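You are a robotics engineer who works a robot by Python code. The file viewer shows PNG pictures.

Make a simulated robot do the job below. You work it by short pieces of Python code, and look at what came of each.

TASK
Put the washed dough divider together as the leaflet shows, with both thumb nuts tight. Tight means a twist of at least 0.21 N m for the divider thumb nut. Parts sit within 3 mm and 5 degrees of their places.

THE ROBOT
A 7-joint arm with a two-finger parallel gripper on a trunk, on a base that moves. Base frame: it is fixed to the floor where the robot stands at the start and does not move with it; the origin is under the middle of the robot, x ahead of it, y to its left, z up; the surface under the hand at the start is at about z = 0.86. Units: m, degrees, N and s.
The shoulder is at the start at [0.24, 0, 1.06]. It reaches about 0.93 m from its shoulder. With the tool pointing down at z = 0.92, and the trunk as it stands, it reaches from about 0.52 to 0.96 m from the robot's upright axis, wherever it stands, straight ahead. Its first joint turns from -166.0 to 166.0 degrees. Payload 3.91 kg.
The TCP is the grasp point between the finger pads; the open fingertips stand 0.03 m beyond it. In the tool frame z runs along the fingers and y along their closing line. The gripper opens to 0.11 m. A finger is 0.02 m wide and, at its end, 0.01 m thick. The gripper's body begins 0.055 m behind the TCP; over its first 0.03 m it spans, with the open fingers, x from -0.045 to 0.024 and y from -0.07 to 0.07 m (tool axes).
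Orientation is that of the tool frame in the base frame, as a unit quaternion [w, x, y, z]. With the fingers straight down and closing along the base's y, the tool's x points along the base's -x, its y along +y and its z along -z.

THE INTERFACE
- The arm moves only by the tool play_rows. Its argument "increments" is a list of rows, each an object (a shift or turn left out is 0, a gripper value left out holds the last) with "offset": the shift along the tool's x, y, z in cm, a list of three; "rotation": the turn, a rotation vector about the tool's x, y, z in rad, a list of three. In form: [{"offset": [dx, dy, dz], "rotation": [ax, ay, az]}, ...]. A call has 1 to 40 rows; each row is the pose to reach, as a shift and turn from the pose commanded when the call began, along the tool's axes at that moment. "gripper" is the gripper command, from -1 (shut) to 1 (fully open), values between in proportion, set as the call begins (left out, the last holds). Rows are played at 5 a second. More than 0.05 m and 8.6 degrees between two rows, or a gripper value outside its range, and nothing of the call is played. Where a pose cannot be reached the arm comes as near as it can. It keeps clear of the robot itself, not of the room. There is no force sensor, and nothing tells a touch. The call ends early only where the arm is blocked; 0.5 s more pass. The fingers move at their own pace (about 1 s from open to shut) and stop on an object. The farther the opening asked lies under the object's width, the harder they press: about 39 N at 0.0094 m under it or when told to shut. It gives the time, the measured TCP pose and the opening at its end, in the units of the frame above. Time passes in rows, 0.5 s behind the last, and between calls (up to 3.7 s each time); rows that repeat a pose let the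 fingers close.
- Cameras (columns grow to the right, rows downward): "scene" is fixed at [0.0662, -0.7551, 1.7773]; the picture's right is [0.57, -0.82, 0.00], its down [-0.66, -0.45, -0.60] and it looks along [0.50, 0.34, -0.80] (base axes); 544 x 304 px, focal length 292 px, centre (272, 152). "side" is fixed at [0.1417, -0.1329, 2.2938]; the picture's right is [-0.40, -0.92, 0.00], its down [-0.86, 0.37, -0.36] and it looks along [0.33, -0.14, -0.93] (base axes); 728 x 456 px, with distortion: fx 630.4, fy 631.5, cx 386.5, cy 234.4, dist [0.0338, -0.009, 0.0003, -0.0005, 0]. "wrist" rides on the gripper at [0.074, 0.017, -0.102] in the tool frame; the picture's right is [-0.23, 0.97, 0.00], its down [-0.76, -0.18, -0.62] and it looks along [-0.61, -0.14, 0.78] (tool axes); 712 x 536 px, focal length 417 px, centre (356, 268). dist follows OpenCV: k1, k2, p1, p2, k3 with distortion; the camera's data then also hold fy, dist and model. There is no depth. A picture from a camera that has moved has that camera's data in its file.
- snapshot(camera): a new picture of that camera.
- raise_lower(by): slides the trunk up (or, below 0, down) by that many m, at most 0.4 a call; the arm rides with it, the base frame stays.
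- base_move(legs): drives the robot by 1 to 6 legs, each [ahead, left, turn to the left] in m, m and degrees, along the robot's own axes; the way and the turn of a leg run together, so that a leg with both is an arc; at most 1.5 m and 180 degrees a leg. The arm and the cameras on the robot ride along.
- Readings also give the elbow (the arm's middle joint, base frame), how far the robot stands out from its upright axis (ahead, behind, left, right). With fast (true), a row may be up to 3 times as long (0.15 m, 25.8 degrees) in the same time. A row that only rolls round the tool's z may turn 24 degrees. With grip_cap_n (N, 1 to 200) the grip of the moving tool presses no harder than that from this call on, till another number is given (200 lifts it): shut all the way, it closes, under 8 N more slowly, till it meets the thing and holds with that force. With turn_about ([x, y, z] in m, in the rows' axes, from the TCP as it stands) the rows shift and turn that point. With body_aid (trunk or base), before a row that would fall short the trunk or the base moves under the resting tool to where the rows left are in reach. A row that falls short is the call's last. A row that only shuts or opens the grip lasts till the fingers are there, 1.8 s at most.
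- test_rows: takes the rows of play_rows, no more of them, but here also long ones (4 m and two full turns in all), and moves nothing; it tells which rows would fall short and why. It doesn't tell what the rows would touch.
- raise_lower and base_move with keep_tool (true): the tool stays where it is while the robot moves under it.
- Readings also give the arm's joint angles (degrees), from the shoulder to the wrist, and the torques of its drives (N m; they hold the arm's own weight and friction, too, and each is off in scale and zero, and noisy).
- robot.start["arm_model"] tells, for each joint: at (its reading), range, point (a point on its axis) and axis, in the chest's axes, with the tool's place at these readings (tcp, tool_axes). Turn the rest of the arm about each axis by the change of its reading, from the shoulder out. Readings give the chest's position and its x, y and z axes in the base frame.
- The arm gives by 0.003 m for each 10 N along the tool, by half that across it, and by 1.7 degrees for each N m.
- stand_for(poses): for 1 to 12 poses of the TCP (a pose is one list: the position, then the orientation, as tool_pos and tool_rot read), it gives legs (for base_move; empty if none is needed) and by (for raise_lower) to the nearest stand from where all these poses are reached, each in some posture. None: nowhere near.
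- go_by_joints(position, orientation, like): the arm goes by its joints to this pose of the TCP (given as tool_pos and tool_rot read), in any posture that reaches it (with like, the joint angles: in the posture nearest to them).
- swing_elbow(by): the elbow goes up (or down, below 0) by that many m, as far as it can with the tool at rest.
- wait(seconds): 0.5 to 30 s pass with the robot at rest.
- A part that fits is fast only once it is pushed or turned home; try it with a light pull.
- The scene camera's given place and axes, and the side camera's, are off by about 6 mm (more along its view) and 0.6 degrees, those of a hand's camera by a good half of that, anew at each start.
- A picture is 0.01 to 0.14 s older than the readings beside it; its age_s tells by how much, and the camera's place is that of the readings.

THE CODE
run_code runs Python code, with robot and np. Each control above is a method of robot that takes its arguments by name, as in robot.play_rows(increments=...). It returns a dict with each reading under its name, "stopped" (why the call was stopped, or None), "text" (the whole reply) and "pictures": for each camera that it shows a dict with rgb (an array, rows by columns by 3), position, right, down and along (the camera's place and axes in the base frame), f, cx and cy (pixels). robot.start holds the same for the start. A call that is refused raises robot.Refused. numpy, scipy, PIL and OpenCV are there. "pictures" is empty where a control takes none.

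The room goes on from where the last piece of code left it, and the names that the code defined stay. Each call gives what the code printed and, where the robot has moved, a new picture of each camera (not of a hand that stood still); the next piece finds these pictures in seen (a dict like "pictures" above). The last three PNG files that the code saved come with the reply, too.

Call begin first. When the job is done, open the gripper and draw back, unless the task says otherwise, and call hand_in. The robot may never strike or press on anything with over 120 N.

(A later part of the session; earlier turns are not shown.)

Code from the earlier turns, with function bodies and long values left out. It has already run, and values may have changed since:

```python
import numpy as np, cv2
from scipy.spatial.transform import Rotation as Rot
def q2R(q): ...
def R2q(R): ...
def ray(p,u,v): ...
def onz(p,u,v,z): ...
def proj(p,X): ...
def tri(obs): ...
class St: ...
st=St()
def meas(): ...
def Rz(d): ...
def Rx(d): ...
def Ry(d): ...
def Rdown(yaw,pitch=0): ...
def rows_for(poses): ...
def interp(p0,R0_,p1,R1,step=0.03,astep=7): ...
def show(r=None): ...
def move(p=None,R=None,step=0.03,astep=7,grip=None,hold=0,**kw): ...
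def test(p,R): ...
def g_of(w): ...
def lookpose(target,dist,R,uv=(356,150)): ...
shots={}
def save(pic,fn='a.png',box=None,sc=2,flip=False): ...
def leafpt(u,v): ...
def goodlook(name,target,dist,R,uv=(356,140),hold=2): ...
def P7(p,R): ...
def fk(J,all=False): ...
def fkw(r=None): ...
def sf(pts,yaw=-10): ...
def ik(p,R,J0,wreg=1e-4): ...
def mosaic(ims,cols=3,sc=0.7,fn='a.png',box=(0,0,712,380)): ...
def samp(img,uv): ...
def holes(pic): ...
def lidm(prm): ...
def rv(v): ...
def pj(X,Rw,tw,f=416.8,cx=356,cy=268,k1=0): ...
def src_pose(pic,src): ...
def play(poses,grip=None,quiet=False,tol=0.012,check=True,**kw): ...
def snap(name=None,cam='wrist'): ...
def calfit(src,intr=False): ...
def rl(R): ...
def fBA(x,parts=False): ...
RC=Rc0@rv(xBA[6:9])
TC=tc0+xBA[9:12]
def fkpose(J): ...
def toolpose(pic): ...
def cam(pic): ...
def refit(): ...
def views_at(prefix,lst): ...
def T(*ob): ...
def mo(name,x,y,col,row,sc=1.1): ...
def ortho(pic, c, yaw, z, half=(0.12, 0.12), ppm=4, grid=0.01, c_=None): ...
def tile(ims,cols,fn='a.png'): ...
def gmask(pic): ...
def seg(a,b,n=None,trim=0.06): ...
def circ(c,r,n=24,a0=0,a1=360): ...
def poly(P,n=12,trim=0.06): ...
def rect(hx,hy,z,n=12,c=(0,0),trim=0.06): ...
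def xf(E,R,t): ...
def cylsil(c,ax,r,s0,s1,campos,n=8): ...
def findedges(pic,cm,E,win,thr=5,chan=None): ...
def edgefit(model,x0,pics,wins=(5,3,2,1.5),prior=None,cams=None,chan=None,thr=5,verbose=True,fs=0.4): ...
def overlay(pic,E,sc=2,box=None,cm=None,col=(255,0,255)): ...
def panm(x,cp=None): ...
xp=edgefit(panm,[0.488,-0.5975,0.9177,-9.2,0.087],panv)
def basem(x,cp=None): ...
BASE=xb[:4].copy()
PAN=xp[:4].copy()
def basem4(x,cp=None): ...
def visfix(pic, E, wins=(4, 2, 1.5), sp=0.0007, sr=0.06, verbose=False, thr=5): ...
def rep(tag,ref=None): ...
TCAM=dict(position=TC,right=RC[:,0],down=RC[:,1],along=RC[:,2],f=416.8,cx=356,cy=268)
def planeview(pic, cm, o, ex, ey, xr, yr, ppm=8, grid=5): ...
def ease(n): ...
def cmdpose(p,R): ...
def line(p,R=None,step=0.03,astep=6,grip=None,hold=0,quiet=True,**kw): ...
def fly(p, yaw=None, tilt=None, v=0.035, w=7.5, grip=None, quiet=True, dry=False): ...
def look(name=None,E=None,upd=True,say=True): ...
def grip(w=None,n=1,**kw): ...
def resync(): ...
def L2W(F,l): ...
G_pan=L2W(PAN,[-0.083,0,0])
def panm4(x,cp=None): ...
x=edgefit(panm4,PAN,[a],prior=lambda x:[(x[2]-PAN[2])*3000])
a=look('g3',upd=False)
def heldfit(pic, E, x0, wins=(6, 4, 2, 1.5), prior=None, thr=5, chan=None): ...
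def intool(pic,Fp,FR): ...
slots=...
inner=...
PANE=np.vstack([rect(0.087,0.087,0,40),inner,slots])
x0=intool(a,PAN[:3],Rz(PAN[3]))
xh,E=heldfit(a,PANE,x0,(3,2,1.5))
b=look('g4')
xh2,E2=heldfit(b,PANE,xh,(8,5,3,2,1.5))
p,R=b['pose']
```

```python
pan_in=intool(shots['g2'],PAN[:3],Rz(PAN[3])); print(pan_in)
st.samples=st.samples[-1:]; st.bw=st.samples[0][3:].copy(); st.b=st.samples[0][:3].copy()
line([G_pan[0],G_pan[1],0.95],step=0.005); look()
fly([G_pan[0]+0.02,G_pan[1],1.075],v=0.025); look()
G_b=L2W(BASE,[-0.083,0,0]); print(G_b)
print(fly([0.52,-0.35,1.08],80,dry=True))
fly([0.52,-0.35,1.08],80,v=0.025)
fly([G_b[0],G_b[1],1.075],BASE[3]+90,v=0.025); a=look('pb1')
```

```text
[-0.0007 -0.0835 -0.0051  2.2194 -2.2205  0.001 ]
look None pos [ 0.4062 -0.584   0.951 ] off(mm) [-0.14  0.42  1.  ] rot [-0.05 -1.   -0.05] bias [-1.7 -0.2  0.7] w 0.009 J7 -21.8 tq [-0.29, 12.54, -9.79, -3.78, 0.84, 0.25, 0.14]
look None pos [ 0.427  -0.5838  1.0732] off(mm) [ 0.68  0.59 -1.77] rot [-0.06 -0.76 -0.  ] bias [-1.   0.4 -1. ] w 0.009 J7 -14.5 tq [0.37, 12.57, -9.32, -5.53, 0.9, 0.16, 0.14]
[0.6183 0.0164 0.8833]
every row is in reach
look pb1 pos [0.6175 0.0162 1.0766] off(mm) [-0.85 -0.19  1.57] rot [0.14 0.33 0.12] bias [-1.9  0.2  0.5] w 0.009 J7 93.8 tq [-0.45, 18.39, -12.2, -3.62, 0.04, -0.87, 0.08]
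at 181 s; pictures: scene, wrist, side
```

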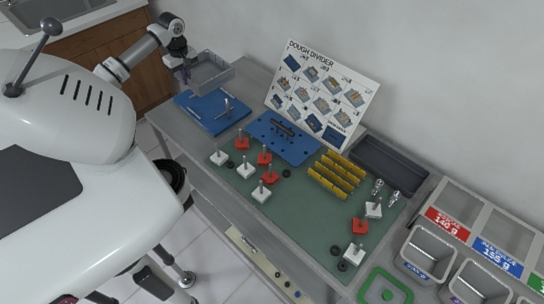

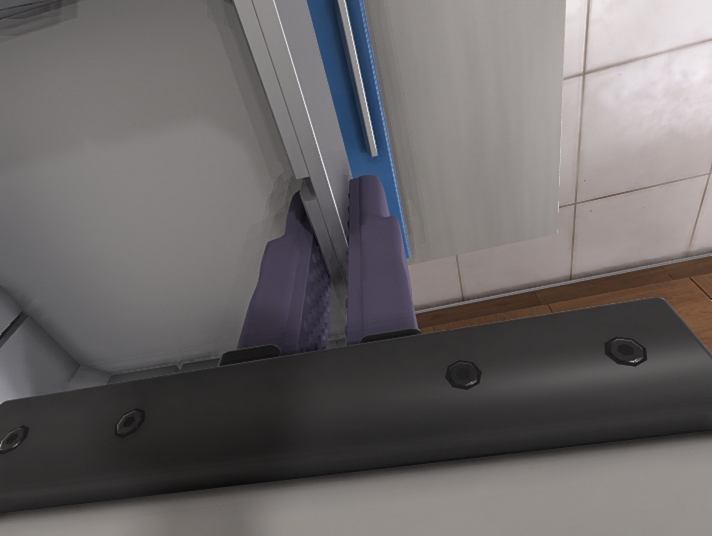

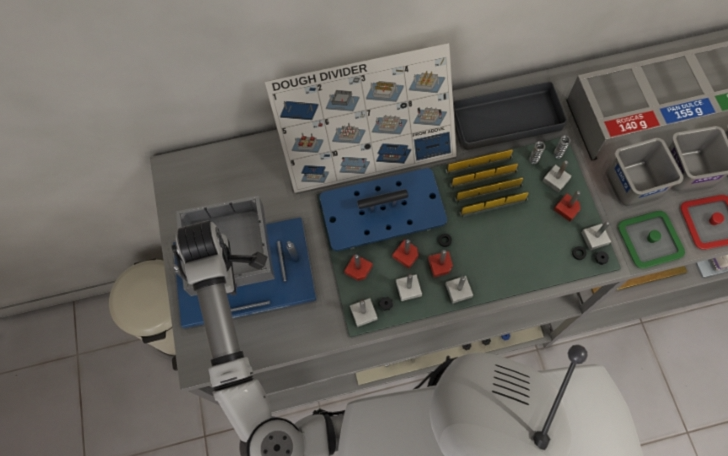

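```python
G_b=L2W(BASE,[-0.0832,-0.0007,0])
fly([G_b[0],G_b[1],1.0],v=0.02); look()
fly([G_b[0],G_b[1],0.96],v=0.015); look()
line([G_b[0],G_b[1],0.95],step=0.004); look()
line([G_b[0],G_b[1],0.943],step=0.004); a=look('pb2')
x=pan_in; Eh=xf(np.vstack([PANE,rect(0.087,0.087,-0.05,40)]),rv(x[3:]),x[:3]); p,R=a['pose']
im=overlay(a,xf(Eh,R,p),2.2,box=(0,0,500,380)); im2=overlay(a,basem4(BASE),2.2,box=(0,0,500,380),col=(0,255,0)); tile([np.maximum(im,im2)],1)
```

```text
look None pos [0.6166 0.0165 0.9981] off(mm) [-1.38  0.78 -1.95] rot [-0.28  0.12 -0.42] bias [-2.6  0.6 -0.4] w 0.009 J7 92.3 tq [-0.13, 18.54, -12.5, -2.84, 0.05, -0.89, 0.06]
look None pos [0.6173 0.0157 0.9595] off(mm) [-0.72 -0.04 -0.55] rot [ 0.06 -0.23 -0.41] bias [-2.8  0.6 -0.6] w 0.009 J7 91.4 tq [0.22, 19.24, -12.95, -2.48, 0.01, -0.85, 0.1]
look None pos [0.6175 0.0149 0.9504] off(mm) [-0.55 -0.79  0.39] rot [ 0.04 -0.01  0.17] bias [-3.   0.4 -0.5] w 0.009 J7 90.5 tq [0.35, 18.84, -13.11, -2.31, 0.04, -0.89, 0.08]
look pb2 pos [0.619  0.0158 0.9439] off(mm) [1.01 0.12 0.94] rot [ 0.11 -0.08  0.15] bias [-2.8  0.4 -0.3] w 0.009 J7 90.6 tq [0.01, 18.89, -13.07, -2.53, 0.02, -0.9, 0.12]
at 186 s; pictures: scene, wrist, side, a.png
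```

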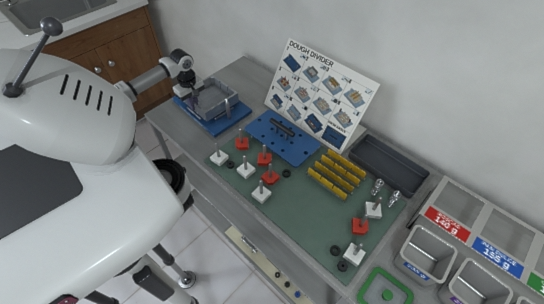

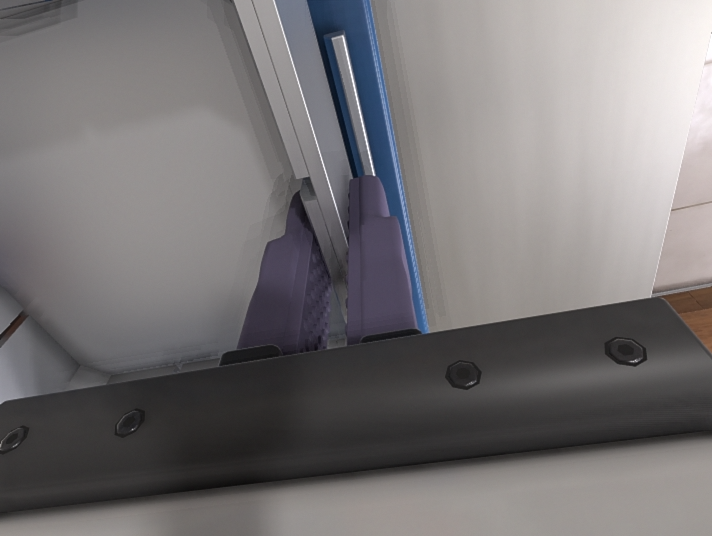

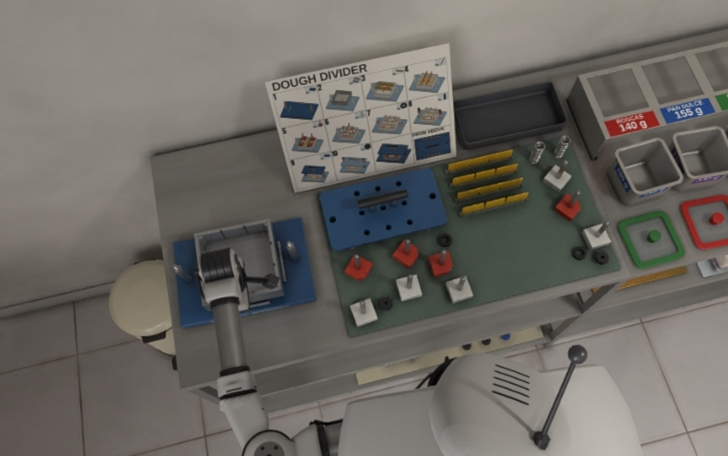

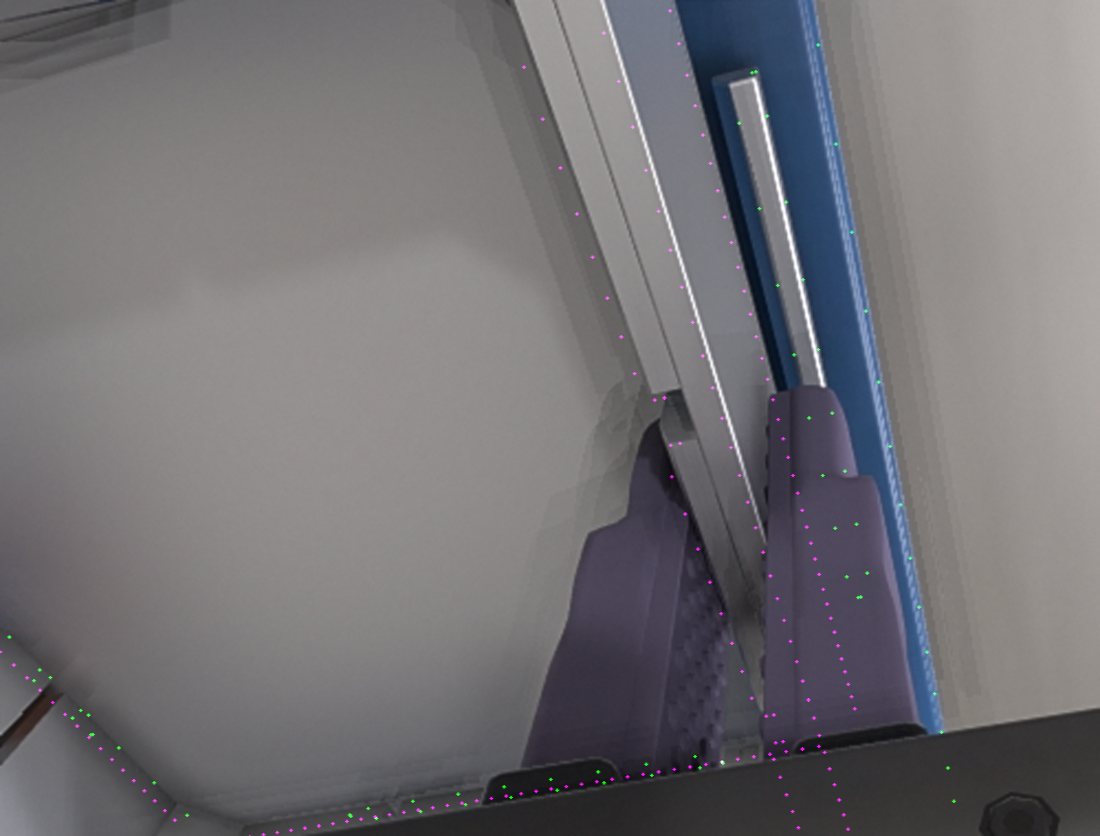

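```python
for z in (0.936,0.932,0.9295,0.928):
    line([G_b[0],G_b[1],z],step=0.002); a=look(upd=z>0.935)
    if abs(st.r['joint torques'][5])<0.25: break
```

```text
look None pos [0.6185 0.0148 0.9379] off(mm) [ 0.52 -0.97  1.86] rot [0.08 0.01 0.11] bias [-2.8  0.3 -0.1] w 0.009 J7 90.4 tq [0.53, 18.81, -13.09, -2.46, 0.07, -0.9, 0.16]
look None pos [0.6184 0.0148 0.933 ] off(mm) [ 0.35 -0.92  1.01] rot [0.07 0.01 0.18] bias [-2.8  0.3 -0.1] w 0.009 J7 90.3 tq [0.12, 19.13, -13.14, -1.91, 0.03, -0.9, 0.11]
look None pos [0.618  0.0152 0.9311] off(mm) [ 0.01 -0.53  1.61] rot [ 0.02 -0.12  0.08] bias [-2.8  0.3 -0.1] w 0.009 J7 90.4 tq [0.06, 18.88, -13.07, -2.0, -0.01, -0.72, 0.1]
look None pos [0.618  0.0148 0.931 ] off(mm) [-0.05 -0.96  2.99] rot [-0.22 -0.26  0.09] bias [-2.8  0.3 -0.1] w 0.009 J7 90.5 tq [0.06, 18.39, -11.82, -2.02, -0.06, -0.33, 0.09]
at 189 s; pictures: scene, wrist, side
```

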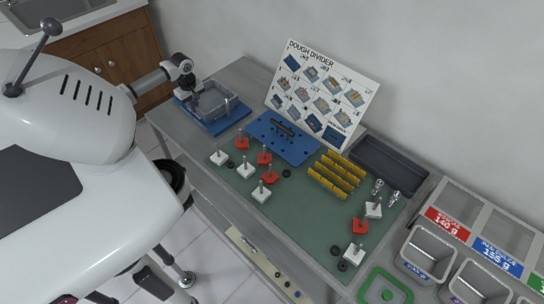

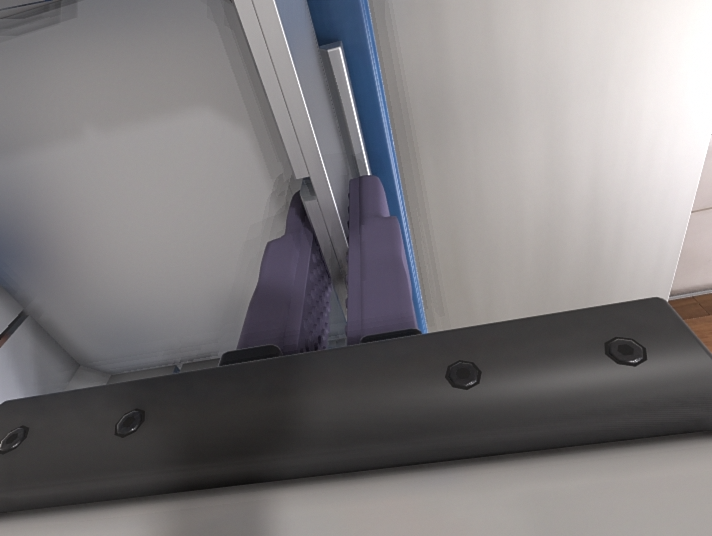

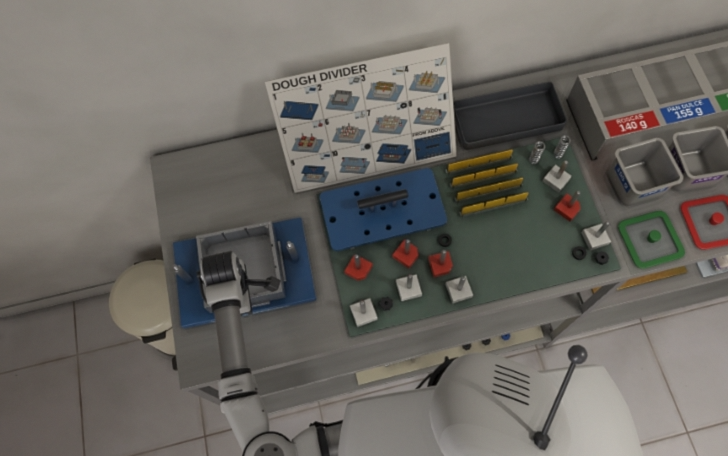

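```python
line([G_b[0],G_b[1],0.9268],step=0.002); look(upd=False)
grip(0.035,n=2); look(upd=False)
fly([G_b[0],G_b[1],1.02],v=0.02); st.samples=[]; look()
fly([0.68,-0.07,1.09],grip=1); a=look('fr0')
fly([0.69,-0.02,1.06]); b=look('fr1')
fly([0.74,-0.01,1.08],168.75); c=look('fr2')
plate=lambda F: xf(rect(0.1042,0.154,0,30),Rz(F[3]),F[:3])
for q in(a,b,c):
    x=edgefit(lambda x,cp=None: xf(PANE,Rz(x[3]),x[:3]),[*BASE[:2],0.935,BASE[3]],[q],wins=(4,2,1.5))
PAN=edgefit(lambda x,cp=None: xf(PANE,Rz(x[3]),x[:3]),x,[a,b,c],wins=(2,1.5))
tile([ortho(q,BASE[:2],BASE[3],PAN[2],(0.11,0.11),3.5) for q in(a,c)],2)
```

```text
look None pos [0.6181 0.0152 0.9308] off(mm) [ 0.07 -0.55  3.96] rot [-0.38 -0.23  0.12] bias [-2.8  0.3 -0.1] w 0.009 J7 90.6 tq [0.44, 17.62, -11.41, -2.16, 0.59, -0.87, 0.1]
look None pos [0.6182 0.016  0.9268] off(mm) [0.16 0.25 0.05] rot [ 0.06 -0.19 -0.07] bias [-2.8  0.3 -0.1] w 0.0348 J7 90.6 tq [-0.04, 15.59, -8.35, -1.04, 0.07, -0.04, 0.08]
look None pos [0.6203 0.016  1.0211] off(mm) [2.35 0.32 1.06] rot [ 0.07 -0.18 -0.04] bias [-0.5  0.6  0.9] w 0.0348 J7 92.4 tq [0.56, 15.75, -7.93, -2.04, -0.01, 0.08, 0.08]
look fr0 pos [ 0.6782 -0.0705  1.0909] off(mm) [-1.77 -0.54  0.92] rot [-0.14  0.2   0.05] bias [-2.3  0.1  1.8] w 0.1098 J7 83.6 tq [0.03, 15.59, -7.87, -2.54, 0.01, -0.01, 0.08]
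look fr1 pos [ 0.6901 -0.0196  1.0596] off(mm) [ 0.09  0.44 -0.37] rot [-0.03 -0.3   0.03] bias [-2.2  0.3  1.7] w 0.1098 J7 90.6 tq [-0.34, 17.03, -7.86, -1.97, 0.08, -0.09, 0.06]
look fr2 pos [ 0.7399 -0.0092  1.0782] off(mm) [-0.08  0.76 -1.79] rot [-0.03  0.04 -0.1 ] bias [-2.3  1.  -0.1] w 0.1098 J7 8.7 tq [0.28, 18.76, -6.66, -3.11, 0.02, 0.01, 0.09]
n 288 med 0.1 x [  0.7      0.0003   0.9358 -11.2694]
n 216 med 0.18 x [  0.7004   0.       0.9349 -11.2405]
n 257 med 0.24 x [  0.7005   0.0004   0.9348 -11.2103]
n 761 med 0.28 x [  0.7004   0.0004   0.9349 -11.2608]
at 200 s; pictures: scene, wrist, side, a.png
```

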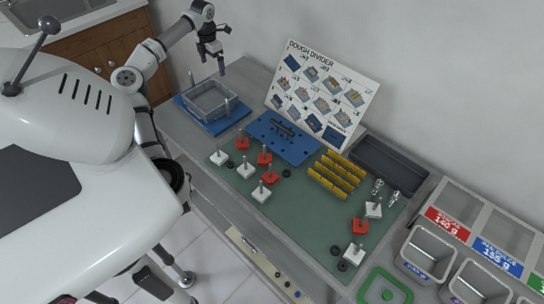

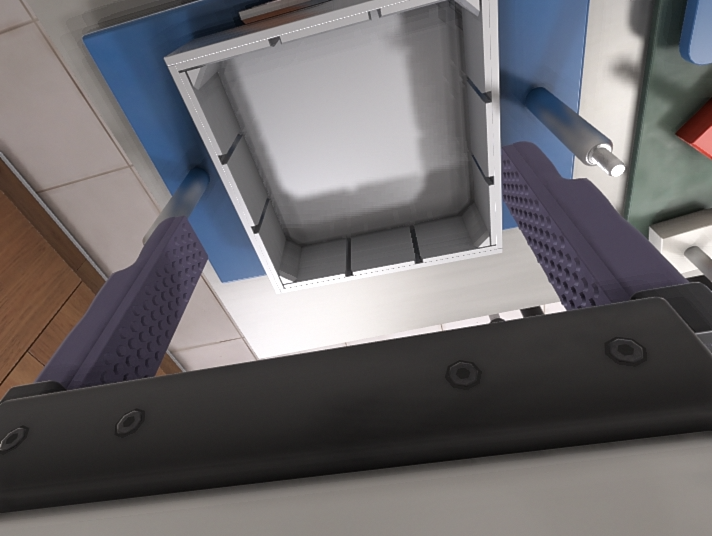

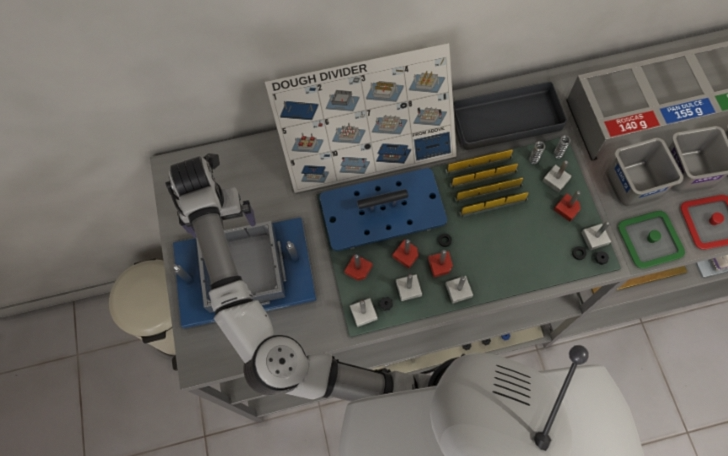

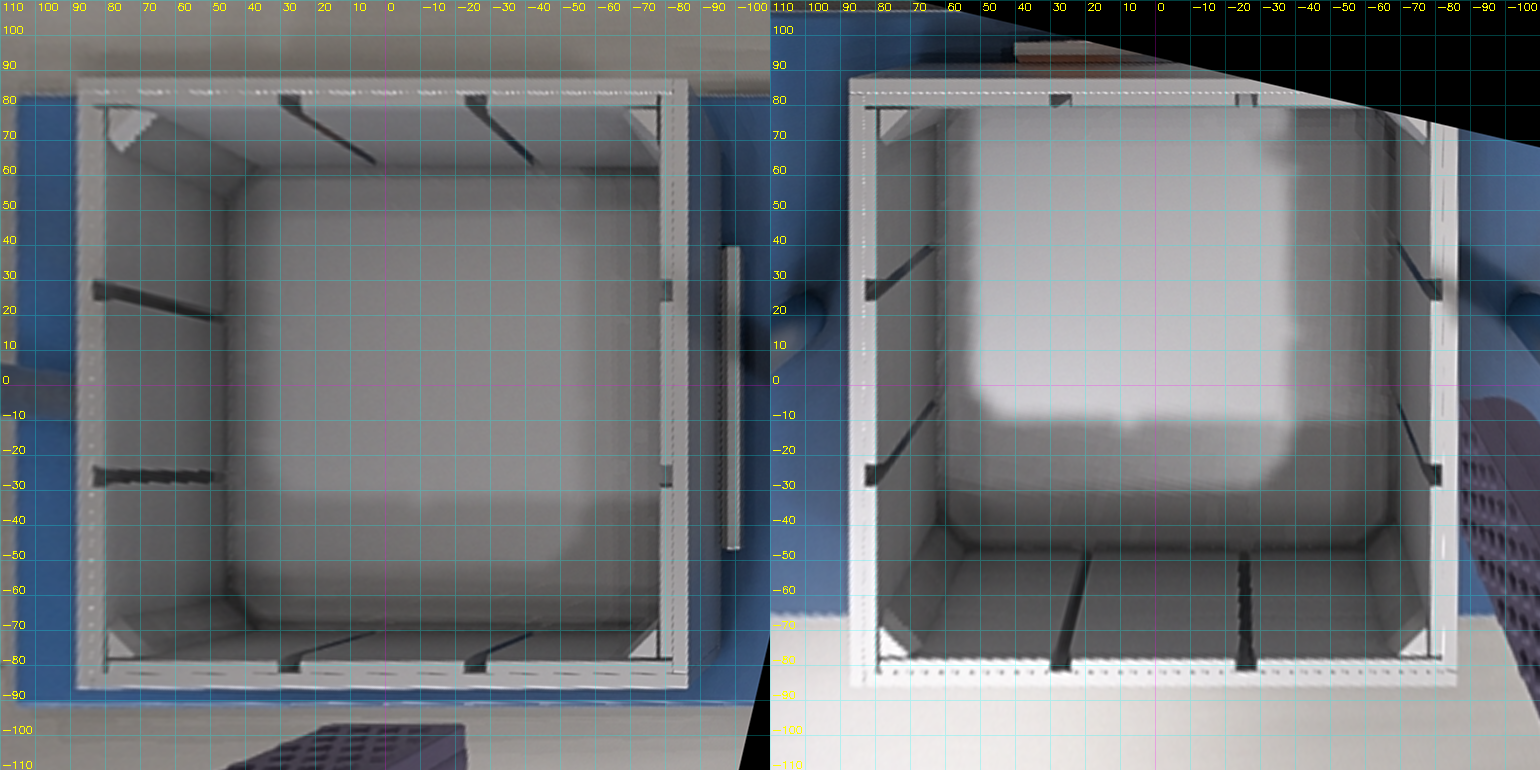

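```python
PAN_old=xp[:4].copy()
def vis_bottom(h,cp,F):
    E=[]; l=Rz(-F[3])@(cp-np.array(F[:3]))
    for k in range(4):
        n=Rz(90*k)@[1,0,0]; e=xf(seg((0.087,-0.087,-h),(0.087,0.087,-h),20),Rz(90*k),0)
        if l@n<0.12: e[:,2]+=5   # hidden: push out of view
        E.append(e)
    return np.vstack(E)
for n in('sv3','sv4','sv5','sv8','sv0'):
    x=edgefit(lambda x,cp: xf(np.vstack([PANE,vis_bottom(x[4],cp,PAN_old)]),Rz(x[3]),x[:3]),[*PAN_old,0.051],[shots[n]],wins=(3,2,1.5),prior=lambda x:[(x[2]-0.9187)*1000],thr=2)
def m6(x,cp=None): return xf(PANE,rv([x[4],x[5],0])@Rz(x[3]),x[:3])
x=edgefit(m6,[*PAN,0,0],[a,b,c],wins=(2,1.5)); print(np.degrees(x[4:]))
ex=Rz(PAN[3])@[0,-1,0]
i1=planeview(c,cam(c),L2W(PAN,[-0.079,0,0]),-ex,[0,0,-1],(-90,90),(-10,60),7)
i2=planeview(a,cam(a),L2W(PAN,[0,0.079,0]),Rz(PAN[3])@[1,0,0],[0,0,-1],(-90,90),(-10,60),7)
tile([i1,i2],1,'a.png')
BLY=-9.2; BL=[np.array([0.6138,-0.6155,0.911])+Rz(BLY)@[0.04*k,0,0] for k in range(4)]
ex=Rz(BLY)@[0,-1,0]
tile([planeview(shots[n],cam(shots[n]),BL[k],ex,[0,0,-1],(-95,95),(-10,55),6) for n,k in(('sv0',0),('sv0',1),('sv8',0),('sv8',1))],1,'b.png')
```

```text
n 99 med 0.15 x [ 0.4877 -0.5978  0.9192 -9.1522  0.0488]
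n 208 med 0.05 x [ 0.4875 -0.5978  0.9196 -9.1659  0.0491]
n 187 med 0.1 x [ 0.4879 -0.5977  0.9189 -9.1776  0.049 ]
n 150 med 0.07 x [ 0.4888 -0.5979  0.9186 -9.1281  0.0491]
n 88 med 0.18 x [ 0.4885 -0.5981  0.9183 -9.1567  0.051 ]
n 761 med 0.24 x [  0.7004   0.0004   0.9349 -11.2874   0.0004  -0.0029]
[ 0.0208 -0.1643]
at 200 s; pictures: a.png, b.png
```

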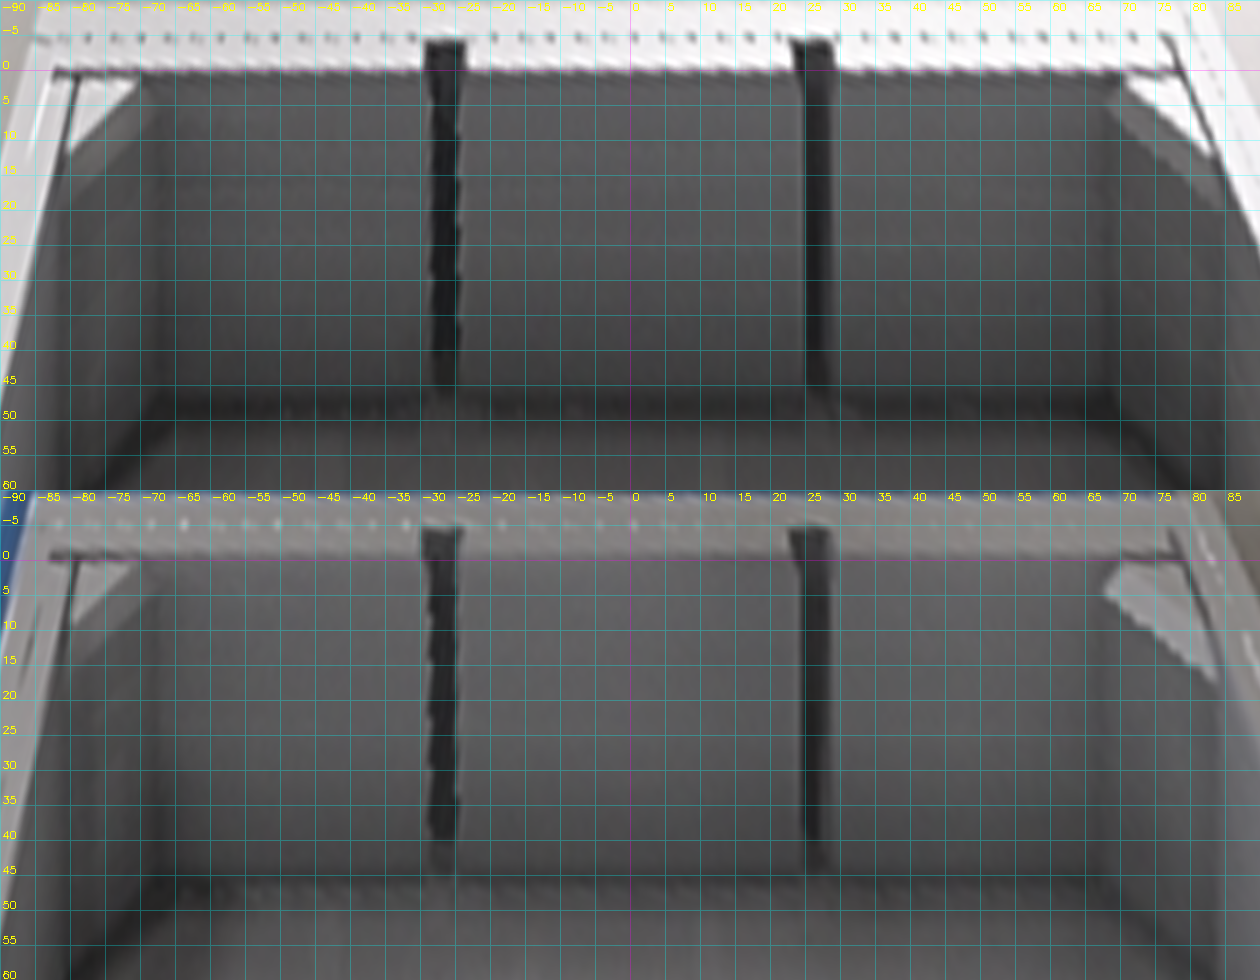

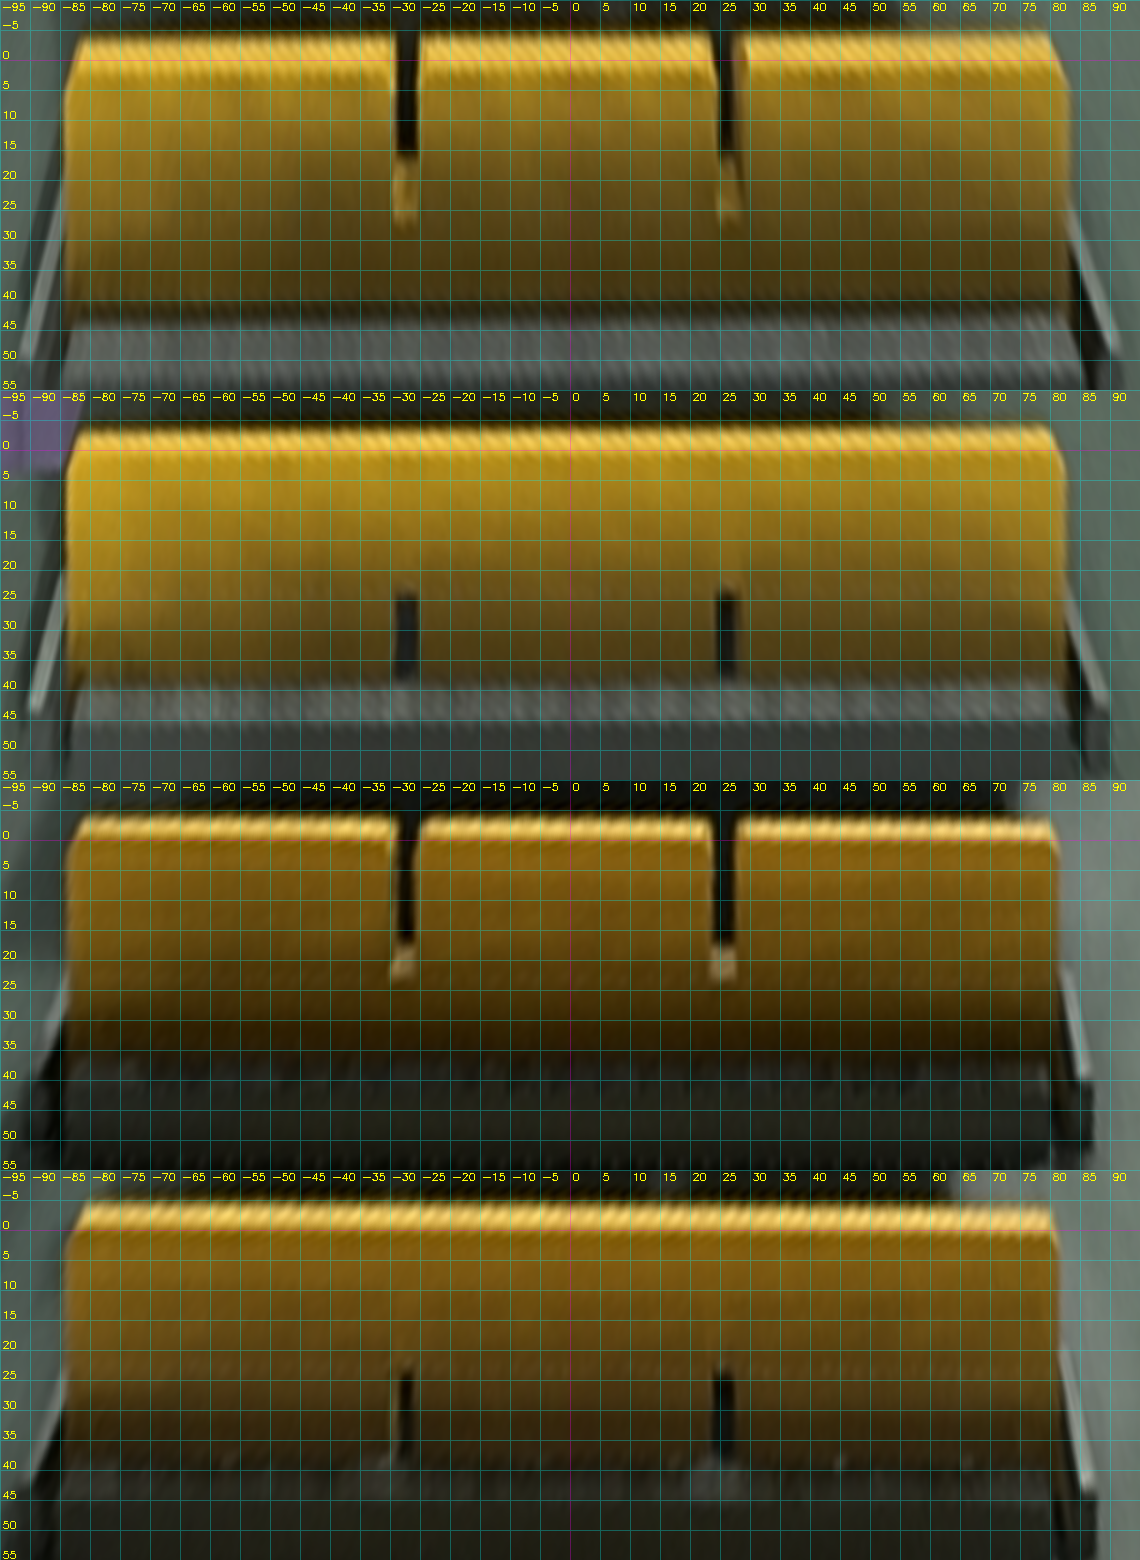

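```python
fly([0.68,-0.15,1.10],120); fly([0.58,-0.5,1.08],30); fly([0.53,-0.615,1.0],-9.2,v=0.03)
a=look('bl0'); fly([0.54,-0.57,0.975]); b=look('bl1'); fly([0.55,-0.68,0.985]); c=look('bl2')
ex=Rz(BLY)@[0,-1,0]
tile([planeview(q,cam(q),BL[0],ex,[0,0,-1],(-95,95),(-10,55),7) for q in(a,b,c)],1,'b.png')
```

```text
look bl0 pos [ 0.531  -0.6156  0.9998] off(mm) [ 1.02 -0.56 -0.24] rot [ 0.07 -0.1  -0.04] bias [-1.3  0.5 -0.4] w 0.1098 J7 88.3 tq [-0.22, 13.71, -8.19, -2.03, 0.09, -0.05, 0.09]
look bl1 pos [ 0.5394 -0.5685  0.9764] off(mm) [-0.55  1.52  1.38] rot [-0.07 -0.08 -0.01] bias [-1.5  1.2  0.3] w 0.1098 J7 90.7 tq [0.69, 13.48, -7.83, -2.21, 0.03, 0.05, 0.11]
look bl2 pos [ 0.5522 -0.6799  0.9844] off(mm) [ 2.18  0.09 -0.57] rot [ 0.11 -0.    0.08] bias [ 0.6  1.3 -0.3] w 0.1098 J7 90.9 tq [-0.47, 15.58, -8.61, -1.54, 0.09, -0.04, 0.17]
at 210 s; pictures: scene, wrist, side, b.png
```

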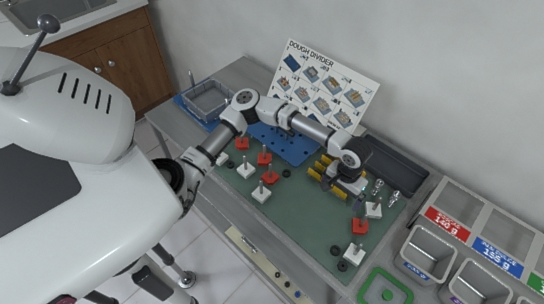

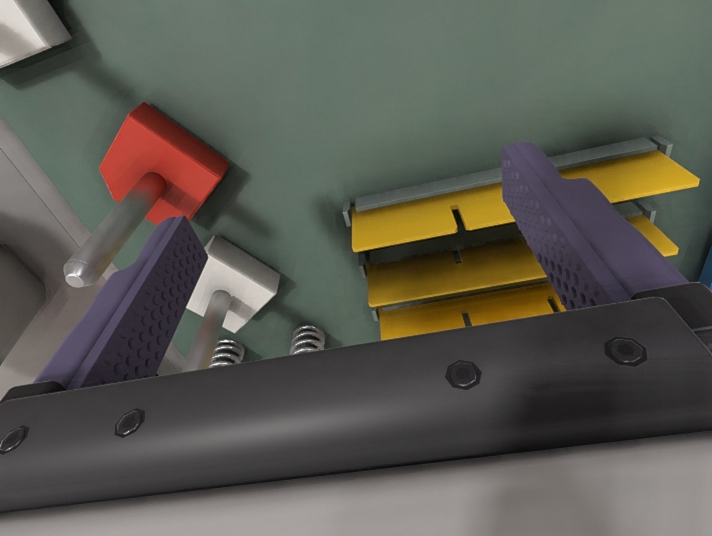

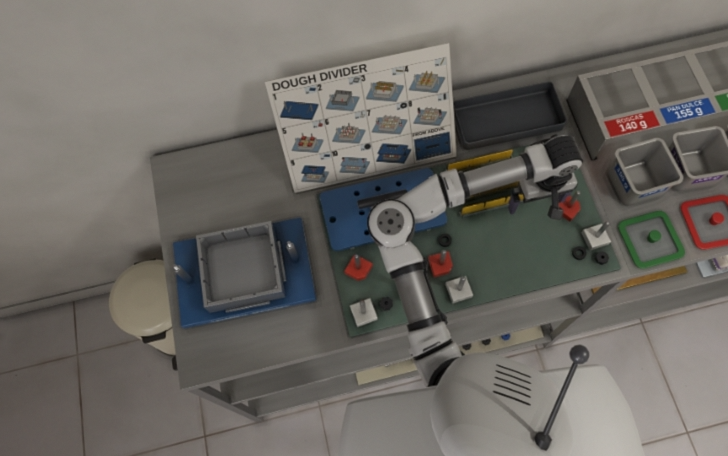

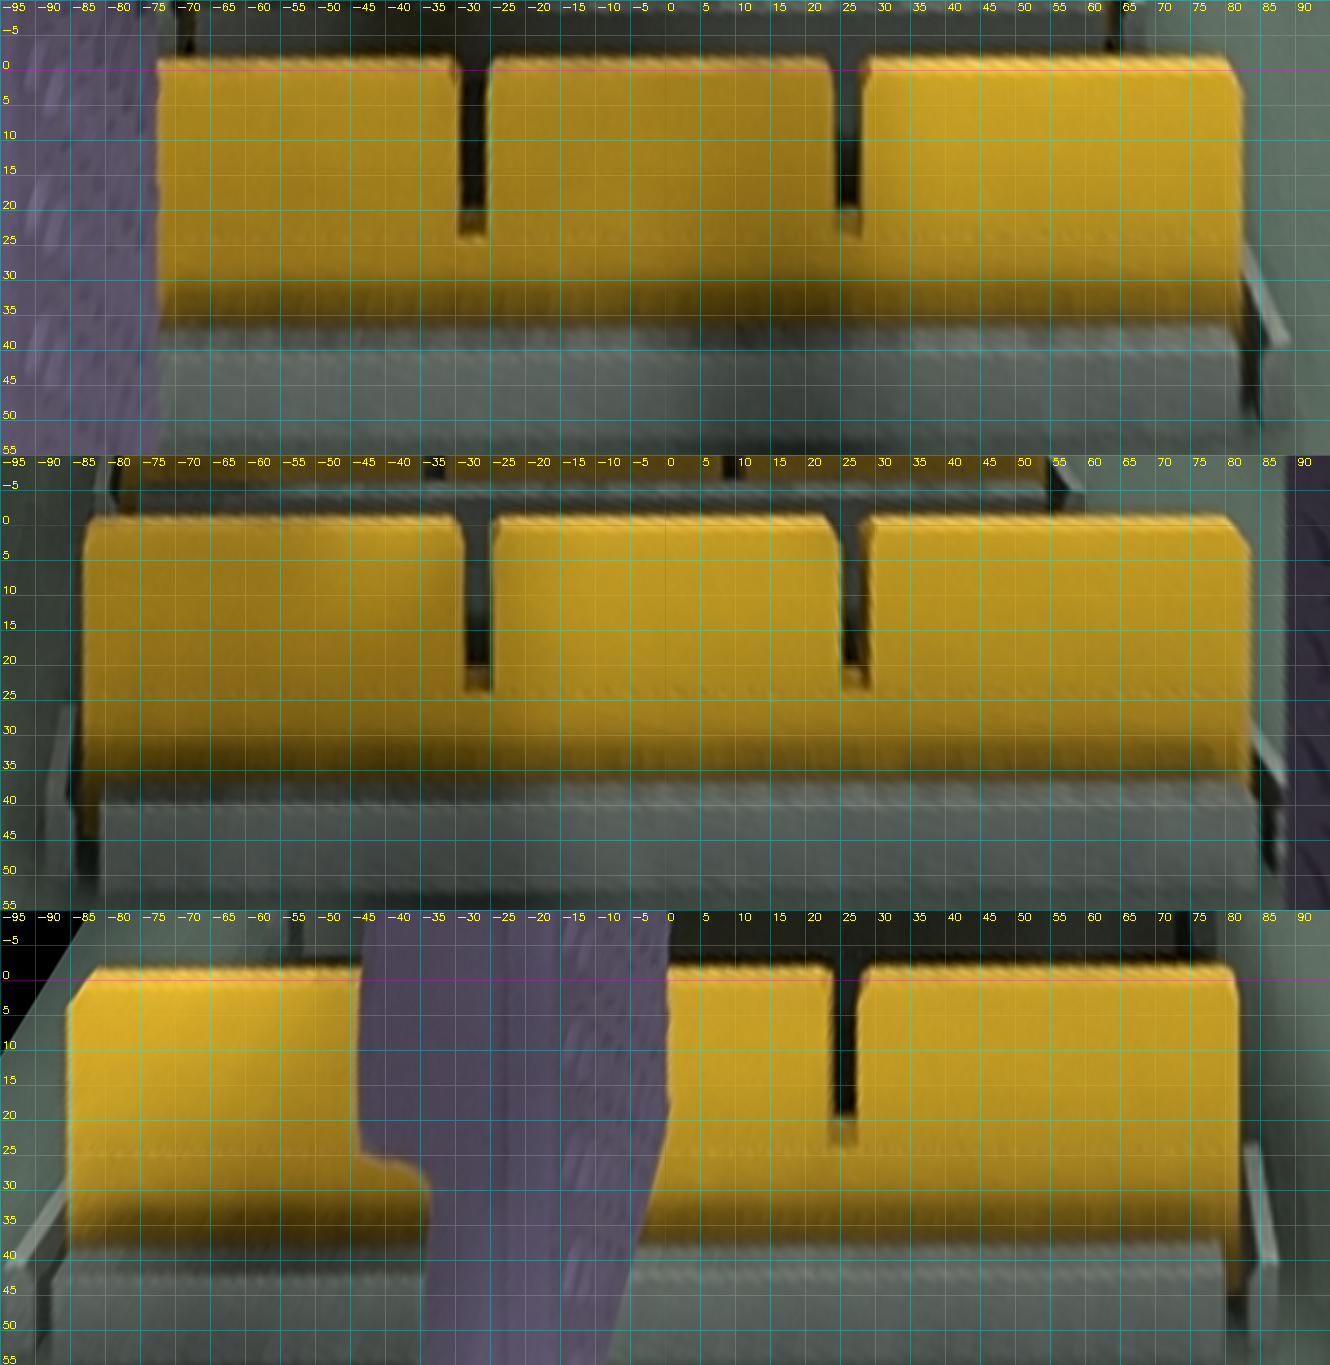

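```python
yel=lambda im: (im[...,0]-im[...,2])*1.0
def bladeE(cp,up=True,t=0.00125,L=0.082,H=0.044,bottom=False,zmax=0.032):
    s=np.sign(cp[0]); E=[]
    for a_,b_ in((-0.078,-0.032),(-0.021,0.021),(0.032,0.078)):
        E.append(seg((-s*t,a_,0),(-s*t,b_,0),8))
        if bottom: E.append(seg((s*t,a_,-H),(s*t,b_,-H),8))
    def vert(y0,m,z0,z1,n):
        x=s*t if (cp[1]-y0)*m>0 else -s*t
        return seg((x,y0,z0),(x,y0,z1),n)
    E+=[vert(L,-1,-0.005,-zmax,6),vert(-L,1,-0.005,-zmax,6)]
    z0,z1=(-0.004,-0.016) if up else (-0.026,-0.04 if bottom else -0.032)
    for y in(-0.0265,0.0265): E+=[vert(y+0.002,1,z0,z1,4),vert(y-0.002,-1,z0,z1,4)]
    return np.vstack(E)
def bladem(up,free=False):
    def m(x,cp):
        R=Rz(x[3]); 
        if len(x)>4: R=R@Ry(x[4])
        kw=dict(t=x[5],L=x[6]) if free else {}
        return xf(bladeE(R.T@(cp-x[:3]),up,**kw),R,x[:3])
    return m
vs=[shots[n] for n in('bl0','bl1','bl2','sv0','sv8','sv6','sv2')]
x=edgefit(bladem(True,True),[*BL[0],BLY,0,0.00125,0.082],vs,chan=yel,wins=(4,2,1.5))
BLX=[]
for k in range(4):
    v=[shots[n] for n in(('bl0','bl1','bl2') if k==0 else ())+('sv0','sv8','sv6','sv2')]
    x=edgefit(bladem(k%2==0),[*BL[k],BLY,0],v,chan=yel,wins=(4,2,1.5),prior=lambda x:[(x[2]-0.911)*2000,x[4]*0.5]); BLX.append(x)
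q=shots['sv0']; tile([overlay(q,np.vstack([bladem(k%2==0)(BLX[k],cam(q)['position']) for k in range(4)]),3,box=(220,40,540,310))],1)
```

```text
n 322 med 0.23 x [ 0.6134 -0.6147  0.9114 -9.1379 -0.1242  0.0016  0.082 ]
n 327 med 0.25 x [ 0.6134 -0.6147  0.9119 -9.0825  0.5508]
n 182 med 0.24 x [ 0.6531 -0.621   0.9122 -9.15   -0.2583]
n 166 med 0.28 x [ 0.6926 -0.6272  0.9121 -9.119   0.2616]
n 160 med 0.28 x [ 0.7321 -0.6335  0.9123 -9.0953 -0.3445]
at 210 s; pictures: a.png
```

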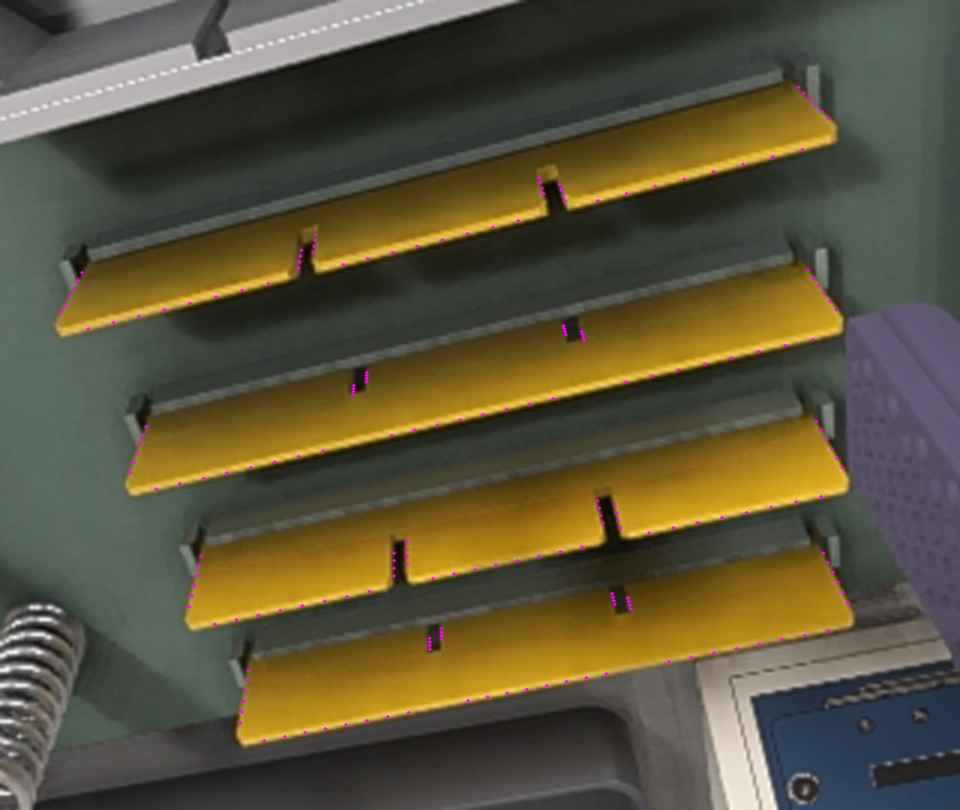

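```python
def settle(p,R=None,E=None,n=3,tol=0.0005,say=False,name=None):
    # re-aim until the measured place is within tol in x and y
    for i in range(n):
        a=look(name,E=E,say=say); e=a['pose'][0]-np.array(p)
        if np.linalg.norm(e[:2])<tol and abs(e[2])<0.0015 or i==n-1: break
        line(p,R,step=0.003)
    print('settled',np.round(e*1000,2),'rot',np.round(np.degrees(rl(a['pose'][1]@st.dR.T)),2),'tries',i+1)
    return a
def blade_held(pic,up,x0):
    # x0: nominal pose in tool; free: along-blade shift, height, lateral, pitch
    def m(y,cp=None):
        R=rv([y[4],y[3],y[5]])@rv(x0[3:]); t=x0[:3]+y[:3]
        return xf(bladeE(R.T@(TC-t),up,t=0.0015,bottom=True),R,t)
    y=edgefit(m,np.zeros(6),[pic],(5,3,2,1.5),prior=lambda y:[y[0]*200,y[1]*600,y[2]*400,y[3]*30,y[4]*60,y[5]*100],cams=[TCAM],chan=yel,verbose=False)
    print('in hand: shift mm',np.round(y[:3]*1000,2),'pitch,roll,yaw deg',np.round(np.degrees(y[3:]),2))
    return np.r_[x0[:3]+y[:3],rl(rv([y[4],y[3],y[5]])@rv(x0[3:]))],m(y)
def pick_blade(k):
    x=BLX[k]; yaw=-9.12+90; c=x[:3].copy(); c[2]=0.9118
    fly([c[0],c[1],1.02],yaw,grip=g_of(0.022)); look()
    fly([c[0],c[1],0.96],v=0.02); look()
    line([c[0],c[1],0.935],step=0.008); look()
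    g=[c[0],c[1],c[2]+0.008]; line(g,step=0.005); a=settle(g,name='bg')
    x0=intool(a,c,Rz(-9.12)); print('nominal',x0)
    grip(None,n=2,grip_cap_n=25); look(upd=False)
    line([c[0],c[1],0.945],step=0.003); look()
    fly([c[0],c[1],1.05],v=0.025); a=look('bh')
    x0[1]=0; xh,E=blade_held(a,k%2==0,x0); tile([overlay(a,E,3,box=(200,0,500,380),cm=TCAM)],1)
    return xh
fly([0.57,-0.63,1.03])
xh=pick_blade(0)
```

```text
look None pos [ 0.6116 -0.6159  1.0215] off(mm) [-1.82 -1.2   1.47] rot [-0.12 -0.02 -0.28] bias [-1.2  0.1  1.2] w 0.0221 J7 13.5 tq [0.19, 14.98, -7.9, -3.05, -0.07, -0.08, 0.11]
look None pos [ 0.6134 -0.6145  0.9594] off(mm) [-0.03  0.21 -0.59] rot [-0.16  0.06  0.33] bias [-1.2  0.2  0.9] w 0.0221 J7 11.7 tq [0.08, 15.51, -8.46, -2.06, 0.02, -0.01, 0.13]
look None pos [ 0.6132 -0.6145  0.9356] off(mm) [-0.2   0.19  0.61] rot [-0.09  0.05  0.33] bias [-1.3  0.3  1.1] w 0.0221 J7 11.2 tq [0.44, 15.47, -8.5, -2.22, 0.05, -0.01, 0.15]
settled [ 0.5   0.44 -0.51] rot [ 0.27  0.33 -0.25] tries 3
nominal [ 0.0005  0.0004  0.0075 -2.2153  2.2249  0.0114]
look None pos [ 0.6142 -0.6146  0.9196] off(mm) [ 0.75  0.12 -0.18] rot [0.07 0.19 0.03] bias [-1.   0.5  0.9] w 0.002 J7 11.4 tq [-0.07, 15.26, -8.37, -1.76, 0.06, -0.07, 0.07]
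look None pos [ 0.6137 -0.6146  0.9458] off(mm) [0.32 0.17 0.83] rot [0.06 0.2  0.05] bias [-0.9  0.6  1. ] w 0.0019 J7 11.8 tq [-0.03, 15.46, -8.49, -2.47, -0.06, 0.09, 0.14]
look bh pos [ 0.6125 -0.6147  1.0497] off(mm) [-0.96  0.   -0.32] rot [ 0.34 -0.16 -0.01] bias [-1.9  0.6  0.7] w 0.0019 J7 14.3 tq [0.13, 14.92, -7.67, -3.02, 0.02, 0.04, 0.07]
in hand: shift mm [0.85 0.32 0.48] pitch,roll,yaw deg [-0.42  0.56  0.17]
at 226 s; pictures: scene, wrist, side, a.png
```

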